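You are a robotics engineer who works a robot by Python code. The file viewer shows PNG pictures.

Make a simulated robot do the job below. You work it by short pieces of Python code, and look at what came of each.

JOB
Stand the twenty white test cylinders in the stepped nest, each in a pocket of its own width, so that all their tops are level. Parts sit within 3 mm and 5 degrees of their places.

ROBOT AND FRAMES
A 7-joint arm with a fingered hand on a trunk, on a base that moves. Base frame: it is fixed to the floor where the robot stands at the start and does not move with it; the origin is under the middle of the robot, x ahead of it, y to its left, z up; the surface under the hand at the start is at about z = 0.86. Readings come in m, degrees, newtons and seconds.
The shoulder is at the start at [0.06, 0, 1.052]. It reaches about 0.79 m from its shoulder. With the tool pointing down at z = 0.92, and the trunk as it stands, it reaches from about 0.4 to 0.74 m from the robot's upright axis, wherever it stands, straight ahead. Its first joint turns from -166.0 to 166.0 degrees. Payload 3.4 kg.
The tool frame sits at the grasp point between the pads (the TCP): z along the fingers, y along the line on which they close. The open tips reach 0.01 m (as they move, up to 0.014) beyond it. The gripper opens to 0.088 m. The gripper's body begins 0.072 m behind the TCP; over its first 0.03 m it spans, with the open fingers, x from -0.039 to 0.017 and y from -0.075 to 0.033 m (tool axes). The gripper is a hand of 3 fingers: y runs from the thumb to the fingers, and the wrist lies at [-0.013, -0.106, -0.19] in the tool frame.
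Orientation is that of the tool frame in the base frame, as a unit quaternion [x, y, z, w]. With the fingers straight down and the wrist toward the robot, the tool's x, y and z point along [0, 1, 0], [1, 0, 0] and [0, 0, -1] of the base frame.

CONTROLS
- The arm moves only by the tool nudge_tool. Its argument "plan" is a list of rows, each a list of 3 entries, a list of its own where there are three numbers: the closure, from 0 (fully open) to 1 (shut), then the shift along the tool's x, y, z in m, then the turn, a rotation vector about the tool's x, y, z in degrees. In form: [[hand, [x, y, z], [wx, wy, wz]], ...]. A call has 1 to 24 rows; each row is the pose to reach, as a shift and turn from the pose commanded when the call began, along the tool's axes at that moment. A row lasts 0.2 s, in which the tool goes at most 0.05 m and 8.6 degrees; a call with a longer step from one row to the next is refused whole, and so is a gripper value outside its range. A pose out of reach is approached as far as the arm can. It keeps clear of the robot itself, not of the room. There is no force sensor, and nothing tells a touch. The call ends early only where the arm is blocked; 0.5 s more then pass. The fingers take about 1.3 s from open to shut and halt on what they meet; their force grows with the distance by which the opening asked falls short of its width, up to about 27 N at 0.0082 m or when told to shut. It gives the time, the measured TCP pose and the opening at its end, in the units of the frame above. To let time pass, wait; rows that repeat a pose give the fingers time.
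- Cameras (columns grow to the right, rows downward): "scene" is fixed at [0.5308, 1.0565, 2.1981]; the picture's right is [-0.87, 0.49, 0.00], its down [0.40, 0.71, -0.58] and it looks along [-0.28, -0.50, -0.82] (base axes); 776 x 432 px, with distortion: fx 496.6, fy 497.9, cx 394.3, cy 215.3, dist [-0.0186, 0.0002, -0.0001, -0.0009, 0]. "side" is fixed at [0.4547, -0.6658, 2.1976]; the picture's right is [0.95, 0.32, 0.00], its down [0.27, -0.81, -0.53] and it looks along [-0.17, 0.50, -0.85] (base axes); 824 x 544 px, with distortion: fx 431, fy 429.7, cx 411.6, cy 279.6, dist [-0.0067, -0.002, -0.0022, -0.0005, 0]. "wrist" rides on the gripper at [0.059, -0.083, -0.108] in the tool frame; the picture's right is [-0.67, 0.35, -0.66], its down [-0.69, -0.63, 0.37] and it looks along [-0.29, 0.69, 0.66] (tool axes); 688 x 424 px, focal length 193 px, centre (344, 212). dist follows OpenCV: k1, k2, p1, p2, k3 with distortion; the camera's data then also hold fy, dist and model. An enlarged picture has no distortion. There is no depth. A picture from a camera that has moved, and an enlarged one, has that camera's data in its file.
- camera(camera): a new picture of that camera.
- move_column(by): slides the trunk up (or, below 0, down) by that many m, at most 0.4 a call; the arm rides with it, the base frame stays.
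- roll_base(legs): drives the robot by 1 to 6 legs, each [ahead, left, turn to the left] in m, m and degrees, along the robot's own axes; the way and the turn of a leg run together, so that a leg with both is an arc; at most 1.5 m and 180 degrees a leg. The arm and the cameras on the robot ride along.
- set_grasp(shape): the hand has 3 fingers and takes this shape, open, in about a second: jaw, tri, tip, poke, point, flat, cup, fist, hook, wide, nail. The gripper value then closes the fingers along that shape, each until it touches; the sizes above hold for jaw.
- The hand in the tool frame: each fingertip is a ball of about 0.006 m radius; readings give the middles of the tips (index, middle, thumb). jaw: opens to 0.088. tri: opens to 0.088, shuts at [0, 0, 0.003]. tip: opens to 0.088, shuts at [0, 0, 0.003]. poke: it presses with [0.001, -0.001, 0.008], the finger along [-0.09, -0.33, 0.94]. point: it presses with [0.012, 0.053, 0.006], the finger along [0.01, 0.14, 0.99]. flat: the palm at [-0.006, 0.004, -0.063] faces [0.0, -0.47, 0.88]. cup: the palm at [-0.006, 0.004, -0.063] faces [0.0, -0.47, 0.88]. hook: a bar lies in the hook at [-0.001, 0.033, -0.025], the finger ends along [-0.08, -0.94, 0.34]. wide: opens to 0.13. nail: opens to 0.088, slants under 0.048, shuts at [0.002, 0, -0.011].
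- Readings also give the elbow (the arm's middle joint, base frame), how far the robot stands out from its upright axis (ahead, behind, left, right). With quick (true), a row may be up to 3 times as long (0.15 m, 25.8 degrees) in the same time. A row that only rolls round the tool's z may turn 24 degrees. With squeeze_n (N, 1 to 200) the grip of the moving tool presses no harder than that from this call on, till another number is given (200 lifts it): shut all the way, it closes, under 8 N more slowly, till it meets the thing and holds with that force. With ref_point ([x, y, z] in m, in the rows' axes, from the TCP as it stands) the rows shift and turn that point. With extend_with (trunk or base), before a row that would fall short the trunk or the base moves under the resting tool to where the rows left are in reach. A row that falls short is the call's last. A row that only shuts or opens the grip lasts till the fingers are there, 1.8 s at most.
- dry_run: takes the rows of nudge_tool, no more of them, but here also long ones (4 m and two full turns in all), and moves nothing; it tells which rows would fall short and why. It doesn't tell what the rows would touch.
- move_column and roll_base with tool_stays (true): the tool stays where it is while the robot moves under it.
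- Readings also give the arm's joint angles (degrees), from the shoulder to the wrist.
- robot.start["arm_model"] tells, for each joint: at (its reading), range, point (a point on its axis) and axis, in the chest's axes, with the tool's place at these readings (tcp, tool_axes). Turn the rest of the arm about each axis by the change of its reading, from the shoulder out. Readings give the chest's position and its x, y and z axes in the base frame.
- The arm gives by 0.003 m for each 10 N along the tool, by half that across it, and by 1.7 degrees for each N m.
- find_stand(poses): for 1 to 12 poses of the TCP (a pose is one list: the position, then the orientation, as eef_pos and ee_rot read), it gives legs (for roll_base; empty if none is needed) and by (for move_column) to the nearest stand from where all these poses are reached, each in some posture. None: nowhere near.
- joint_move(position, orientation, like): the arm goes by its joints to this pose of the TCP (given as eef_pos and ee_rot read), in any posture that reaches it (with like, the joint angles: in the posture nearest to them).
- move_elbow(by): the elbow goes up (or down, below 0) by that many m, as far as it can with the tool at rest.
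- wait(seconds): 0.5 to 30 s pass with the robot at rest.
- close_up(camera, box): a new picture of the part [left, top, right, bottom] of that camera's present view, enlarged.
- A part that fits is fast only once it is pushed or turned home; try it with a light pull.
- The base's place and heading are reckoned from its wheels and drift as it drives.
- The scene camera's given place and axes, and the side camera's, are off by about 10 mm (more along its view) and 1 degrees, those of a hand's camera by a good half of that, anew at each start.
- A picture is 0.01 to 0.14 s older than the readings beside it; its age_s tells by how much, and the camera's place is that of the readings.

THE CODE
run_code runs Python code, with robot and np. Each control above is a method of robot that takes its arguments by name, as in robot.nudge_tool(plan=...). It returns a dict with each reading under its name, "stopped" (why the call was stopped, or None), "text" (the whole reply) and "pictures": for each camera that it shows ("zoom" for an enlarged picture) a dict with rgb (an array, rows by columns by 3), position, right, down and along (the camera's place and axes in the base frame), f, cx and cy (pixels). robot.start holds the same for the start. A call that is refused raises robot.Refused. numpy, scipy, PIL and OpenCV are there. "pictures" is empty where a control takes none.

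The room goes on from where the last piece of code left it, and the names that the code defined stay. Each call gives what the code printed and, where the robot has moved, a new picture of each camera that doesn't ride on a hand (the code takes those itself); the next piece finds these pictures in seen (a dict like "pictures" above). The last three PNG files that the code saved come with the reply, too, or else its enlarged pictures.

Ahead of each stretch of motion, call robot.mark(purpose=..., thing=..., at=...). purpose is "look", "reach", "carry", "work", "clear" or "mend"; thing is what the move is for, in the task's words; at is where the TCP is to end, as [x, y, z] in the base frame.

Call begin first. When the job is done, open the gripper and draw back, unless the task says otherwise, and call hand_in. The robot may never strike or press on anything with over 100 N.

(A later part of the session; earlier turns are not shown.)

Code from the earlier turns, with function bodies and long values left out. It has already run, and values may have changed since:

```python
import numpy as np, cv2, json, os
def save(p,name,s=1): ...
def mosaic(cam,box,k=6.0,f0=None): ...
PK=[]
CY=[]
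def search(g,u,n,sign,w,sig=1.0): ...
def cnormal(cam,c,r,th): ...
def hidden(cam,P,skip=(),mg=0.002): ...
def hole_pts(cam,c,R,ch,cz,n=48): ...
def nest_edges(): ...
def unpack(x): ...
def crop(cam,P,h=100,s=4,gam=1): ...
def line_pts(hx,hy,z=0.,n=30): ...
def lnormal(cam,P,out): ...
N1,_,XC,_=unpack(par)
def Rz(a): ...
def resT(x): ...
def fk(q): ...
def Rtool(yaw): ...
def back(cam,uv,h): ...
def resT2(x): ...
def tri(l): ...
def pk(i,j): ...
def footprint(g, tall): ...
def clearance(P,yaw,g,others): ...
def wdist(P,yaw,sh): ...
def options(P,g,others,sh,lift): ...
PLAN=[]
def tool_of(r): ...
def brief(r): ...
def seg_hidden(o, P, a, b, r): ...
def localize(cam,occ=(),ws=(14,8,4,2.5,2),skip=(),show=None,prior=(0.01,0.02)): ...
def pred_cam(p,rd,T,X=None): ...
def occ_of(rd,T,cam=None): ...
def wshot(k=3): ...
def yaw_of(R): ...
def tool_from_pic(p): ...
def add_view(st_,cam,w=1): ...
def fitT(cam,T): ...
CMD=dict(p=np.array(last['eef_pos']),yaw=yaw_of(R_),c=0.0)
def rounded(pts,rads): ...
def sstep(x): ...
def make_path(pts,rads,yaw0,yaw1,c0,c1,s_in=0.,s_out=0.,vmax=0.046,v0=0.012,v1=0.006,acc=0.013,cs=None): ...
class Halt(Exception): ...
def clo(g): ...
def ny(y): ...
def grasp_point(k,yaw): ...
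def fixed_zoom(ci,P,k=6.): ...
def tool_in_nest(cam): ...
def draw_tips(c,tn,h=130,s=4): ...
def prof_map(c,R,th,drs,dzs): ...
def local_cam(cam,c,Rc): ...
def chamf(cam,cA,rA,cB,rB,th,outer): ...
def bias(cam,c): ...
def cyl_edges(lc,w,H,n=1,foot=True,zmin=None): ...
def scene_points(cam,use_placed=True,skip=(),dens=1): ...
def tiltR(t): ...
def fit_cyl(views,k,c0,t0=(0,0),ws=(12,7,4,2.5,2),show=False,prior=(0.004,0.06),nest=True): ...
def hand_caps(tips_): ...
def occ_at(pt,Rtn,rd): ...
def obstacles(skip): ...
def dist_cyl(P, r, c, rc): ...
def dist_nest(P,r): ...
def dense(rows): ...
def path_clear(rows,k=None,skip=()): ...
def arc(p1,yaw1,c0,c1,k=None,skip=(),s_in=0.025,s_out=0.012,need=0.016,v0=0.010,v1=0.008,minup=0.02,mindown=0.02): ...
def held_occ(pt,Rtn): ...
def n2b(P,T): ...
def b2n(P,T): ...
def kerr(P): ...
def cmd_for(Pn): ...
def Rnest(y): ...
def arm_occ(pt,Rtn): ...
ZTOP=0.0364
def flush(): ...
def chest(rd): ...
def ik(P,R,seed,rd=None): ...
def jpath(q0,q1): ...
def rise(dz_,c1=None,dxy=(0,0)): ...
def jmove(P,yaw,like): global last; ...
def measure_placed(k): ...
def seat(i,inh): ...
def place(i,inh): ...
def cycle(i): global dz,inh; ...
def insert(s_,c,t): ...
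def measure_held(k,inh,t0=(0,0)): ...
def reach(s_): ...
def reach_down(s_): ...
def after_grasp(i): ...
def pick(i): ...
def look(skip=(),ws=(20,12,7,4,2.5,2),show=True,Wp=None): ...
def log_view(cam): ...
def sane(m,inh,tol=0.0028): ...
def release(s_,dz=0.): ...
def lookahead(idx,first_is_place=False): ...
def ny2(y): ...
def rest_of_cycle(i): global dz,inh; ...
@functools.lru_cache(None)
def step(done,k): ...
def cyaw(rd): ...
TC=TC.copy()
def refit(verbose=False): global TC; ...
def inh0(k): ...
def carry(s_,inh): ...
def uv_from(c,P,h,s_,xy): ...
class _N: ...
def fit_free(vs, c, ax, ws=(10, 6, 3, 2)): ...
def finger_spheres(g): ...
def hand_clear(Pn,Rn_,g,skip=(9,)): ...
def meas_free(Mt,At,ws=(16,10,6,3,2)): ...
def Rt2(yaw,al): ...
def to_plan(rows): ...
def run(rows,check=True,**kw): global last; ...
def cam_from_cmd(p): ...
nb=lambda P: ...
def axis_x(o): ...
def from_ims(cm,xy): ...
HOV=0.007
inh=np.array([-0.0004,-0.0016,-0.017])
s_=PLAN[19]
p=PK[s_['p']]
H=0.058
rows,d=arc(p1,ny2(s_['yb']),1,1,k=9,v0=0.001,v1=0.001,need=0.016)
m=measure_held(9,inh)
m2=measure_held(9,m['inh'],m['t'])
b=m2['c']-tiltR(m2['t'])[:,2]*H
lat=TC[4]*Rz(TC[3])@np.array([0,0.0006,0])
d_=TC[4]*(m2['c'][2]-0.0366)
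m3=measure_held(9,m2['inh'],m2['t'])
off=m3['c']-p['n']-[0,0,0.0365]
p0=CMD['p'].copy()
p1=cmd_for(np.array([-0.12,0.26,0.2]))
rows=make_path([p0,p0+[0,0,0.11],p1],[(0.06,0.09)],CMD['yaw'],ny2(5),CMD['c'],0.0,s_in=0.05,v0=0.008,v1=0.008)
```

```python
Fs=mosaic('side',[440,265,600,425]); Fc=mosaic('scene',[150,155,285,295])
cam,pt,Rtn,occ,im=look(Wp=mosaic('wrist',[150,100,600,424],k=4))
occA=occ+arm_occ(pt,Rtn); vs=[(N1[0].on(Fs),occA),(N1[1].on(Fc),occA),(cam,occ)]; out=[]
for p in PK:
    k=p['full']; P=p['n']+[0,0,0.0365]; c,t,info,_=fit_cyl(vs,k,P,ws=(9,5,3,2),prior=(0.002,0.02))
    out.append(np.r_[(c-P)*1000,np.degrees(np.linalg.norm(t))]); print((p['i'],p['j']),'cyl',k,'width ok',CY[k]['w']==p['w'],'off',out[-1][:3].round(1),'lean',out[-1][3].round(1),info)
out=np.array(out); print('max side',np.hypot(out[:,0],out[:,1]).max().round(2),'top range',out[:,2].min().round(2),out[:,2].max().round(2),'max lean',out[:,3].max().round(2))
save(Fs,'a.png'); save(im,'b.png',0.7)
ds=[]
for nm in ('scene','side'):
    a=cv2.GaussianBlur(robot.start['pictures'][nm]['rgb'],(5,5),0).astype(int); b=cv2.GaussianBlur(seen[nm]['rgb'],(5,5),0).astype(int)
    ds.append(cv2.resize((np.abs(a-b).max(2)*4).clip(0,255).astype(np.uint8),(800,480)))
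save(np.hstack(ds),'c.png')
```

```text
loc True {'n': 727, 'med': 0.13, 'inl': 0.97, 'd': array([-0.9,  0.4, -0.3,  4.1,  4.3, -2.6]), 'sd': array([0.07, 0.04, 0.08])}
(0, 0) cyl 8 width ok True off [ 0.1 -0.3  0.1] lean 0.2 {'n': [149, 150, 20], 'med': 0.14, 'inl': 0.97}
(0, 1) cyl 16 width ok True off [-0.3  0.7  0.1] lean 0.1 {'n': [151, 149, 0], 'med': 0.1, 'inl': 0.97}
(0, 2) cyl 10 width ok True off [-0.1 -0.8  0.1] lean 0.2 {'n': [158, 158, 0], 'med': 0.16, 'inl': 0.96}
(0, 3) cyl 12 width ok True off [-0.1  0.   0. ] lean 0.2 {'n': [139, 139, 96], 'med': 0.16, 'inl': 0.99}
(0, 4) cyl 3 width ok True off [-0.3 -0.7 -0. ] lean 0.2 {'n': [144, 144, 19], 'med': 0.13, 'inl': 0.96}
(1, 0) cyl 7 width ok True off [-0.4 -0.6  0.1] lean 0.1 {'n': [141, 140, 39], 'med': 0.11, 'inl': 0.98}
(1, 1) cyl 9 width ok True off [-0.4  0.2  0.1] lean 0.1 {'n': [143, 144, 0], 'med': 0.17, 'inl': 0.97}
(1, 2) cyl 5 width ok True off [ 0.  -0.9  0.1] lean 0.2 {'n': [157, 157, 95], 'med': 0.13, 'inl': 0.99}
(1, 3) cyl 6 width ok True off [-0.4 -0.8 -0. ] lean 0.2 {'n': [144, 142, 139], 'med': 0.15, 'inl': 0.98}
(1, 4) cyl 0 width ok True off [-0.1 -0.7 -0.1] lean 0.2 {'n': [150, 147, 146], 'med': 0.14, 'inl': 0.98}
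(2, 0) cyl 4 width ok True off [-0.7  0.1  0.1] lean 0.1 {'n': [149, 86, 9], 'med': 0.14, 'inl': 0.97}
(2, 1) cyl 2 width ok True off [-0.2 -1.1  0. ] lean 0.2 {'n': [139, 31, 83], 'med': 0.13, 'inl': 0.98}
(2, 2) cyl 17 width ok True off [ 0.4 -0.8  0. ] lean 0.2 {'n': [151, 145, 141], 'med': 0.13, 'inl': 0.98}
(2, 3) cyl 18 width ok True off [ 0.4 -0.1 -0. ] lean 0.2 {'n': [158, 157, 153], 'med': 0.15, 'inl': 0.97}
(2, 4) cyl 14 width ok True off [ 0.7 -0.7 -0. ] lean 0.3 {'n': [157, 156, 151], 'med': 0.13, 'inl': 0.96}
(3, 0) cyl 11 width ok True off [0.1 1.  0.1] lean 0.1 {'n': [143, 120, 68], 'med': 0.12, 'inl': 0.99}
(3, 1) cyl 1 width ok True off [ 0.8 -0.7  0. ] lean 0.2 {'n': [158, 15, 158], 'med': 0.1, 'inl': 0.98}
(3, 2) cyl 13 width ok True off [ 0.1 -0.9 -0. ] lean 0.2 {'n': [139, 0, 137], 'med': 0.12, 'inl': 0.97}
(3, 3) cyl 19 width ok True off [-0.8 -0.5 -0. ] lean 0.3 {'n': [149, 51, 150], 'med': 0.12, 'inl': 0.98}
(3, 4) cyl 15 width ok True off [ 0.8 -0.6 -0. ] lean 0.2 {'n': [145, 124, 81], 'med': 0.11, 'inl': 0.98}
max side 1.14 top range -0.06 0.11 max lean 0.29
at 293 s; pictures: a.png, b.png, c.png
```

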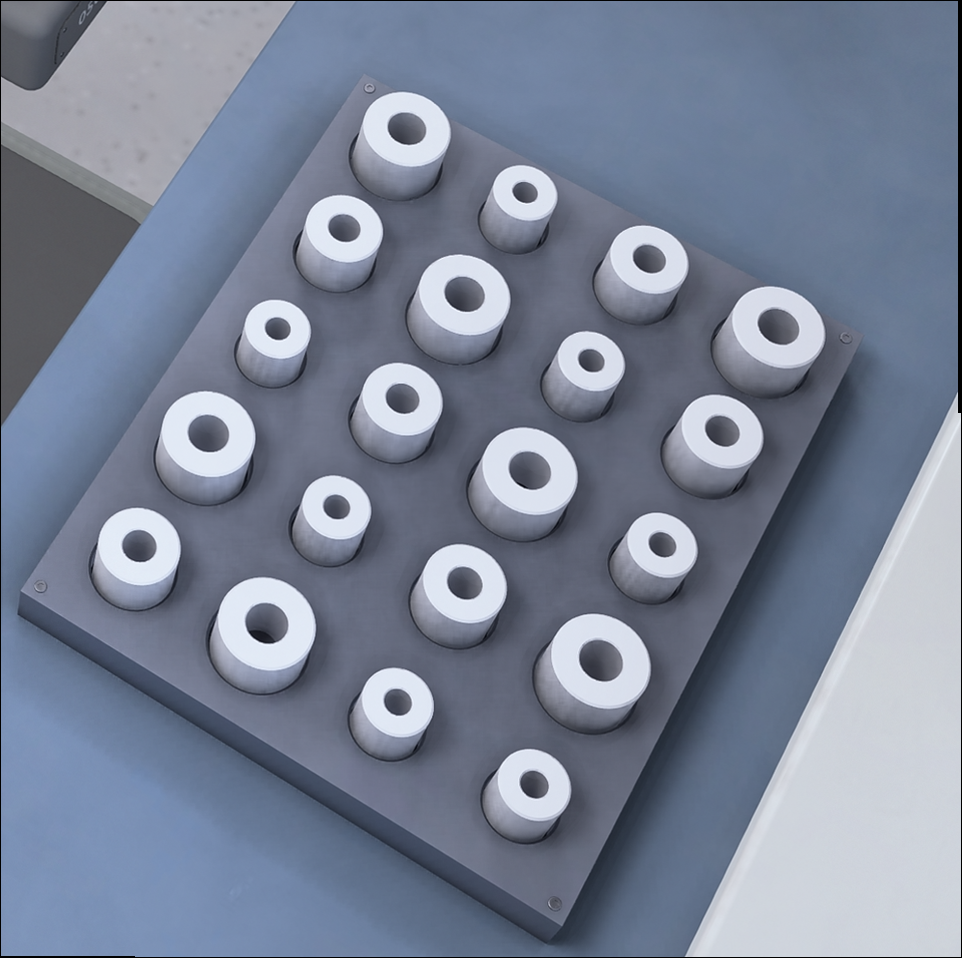

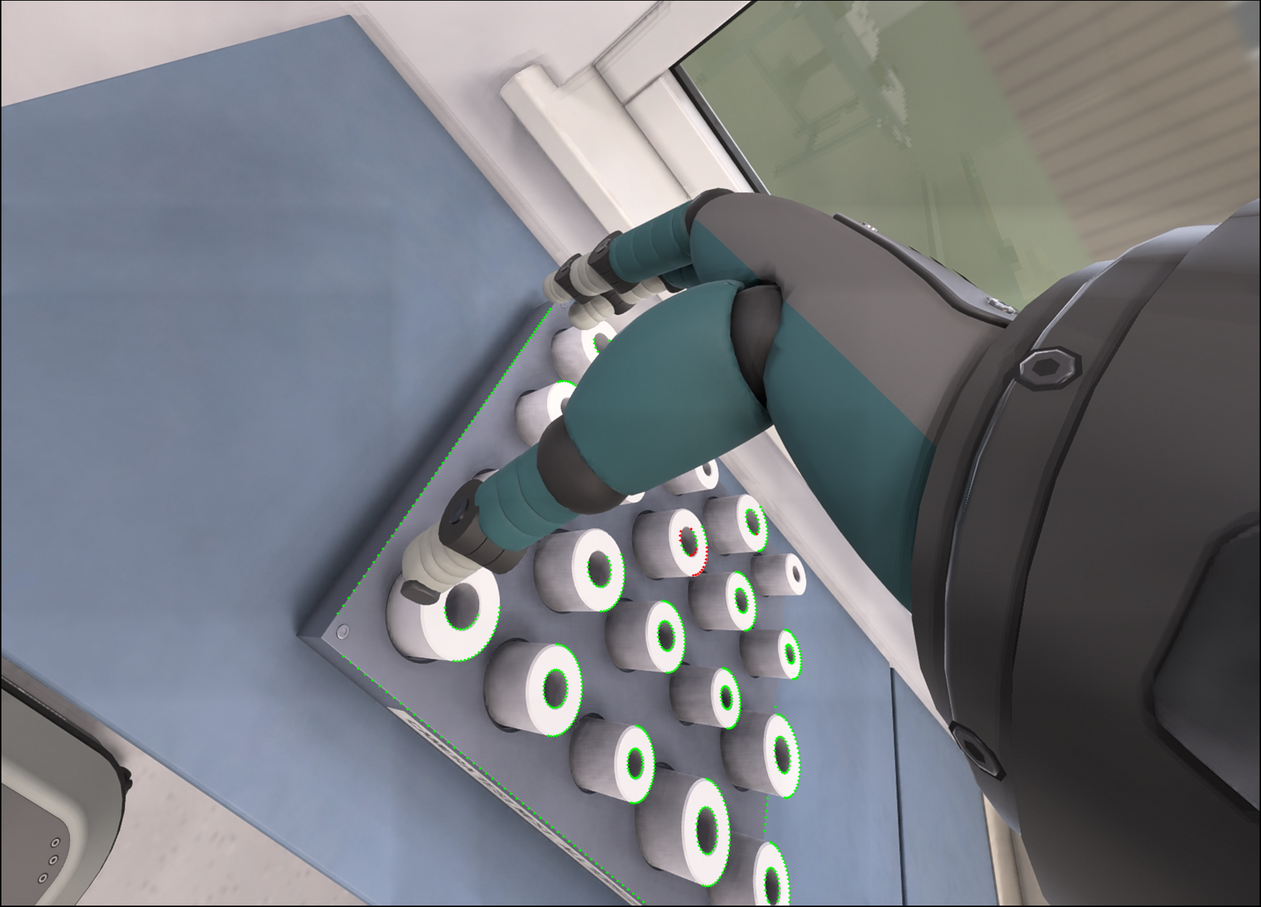

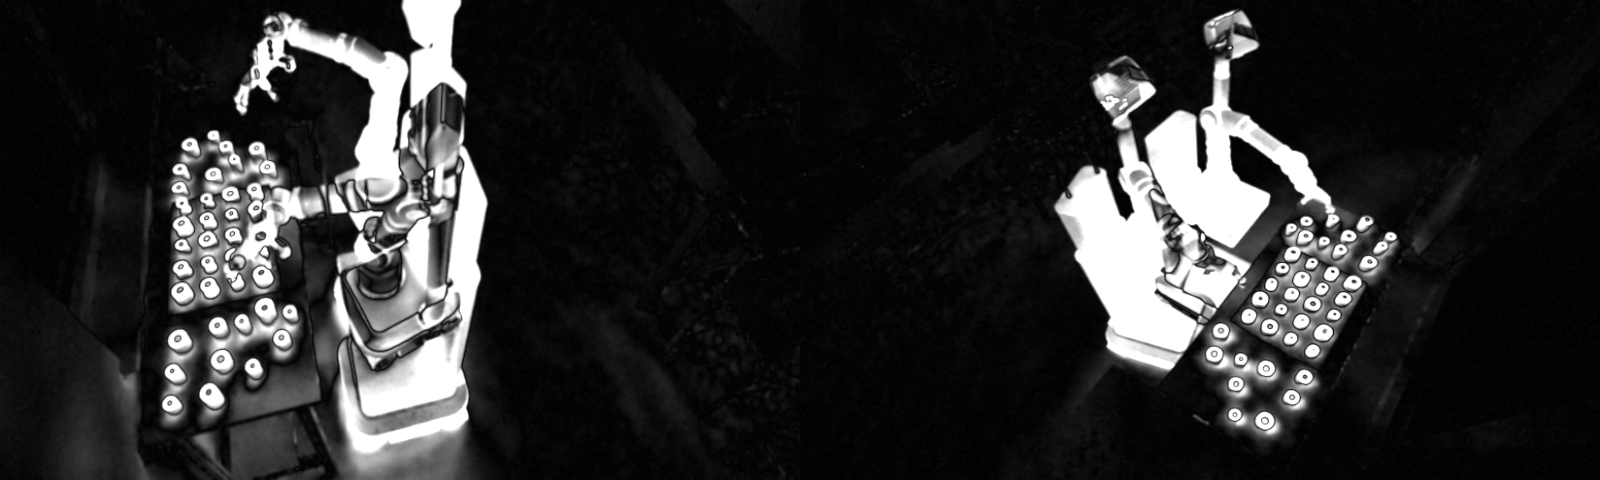

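Request:
hand_in()

```text
Handed in.
```

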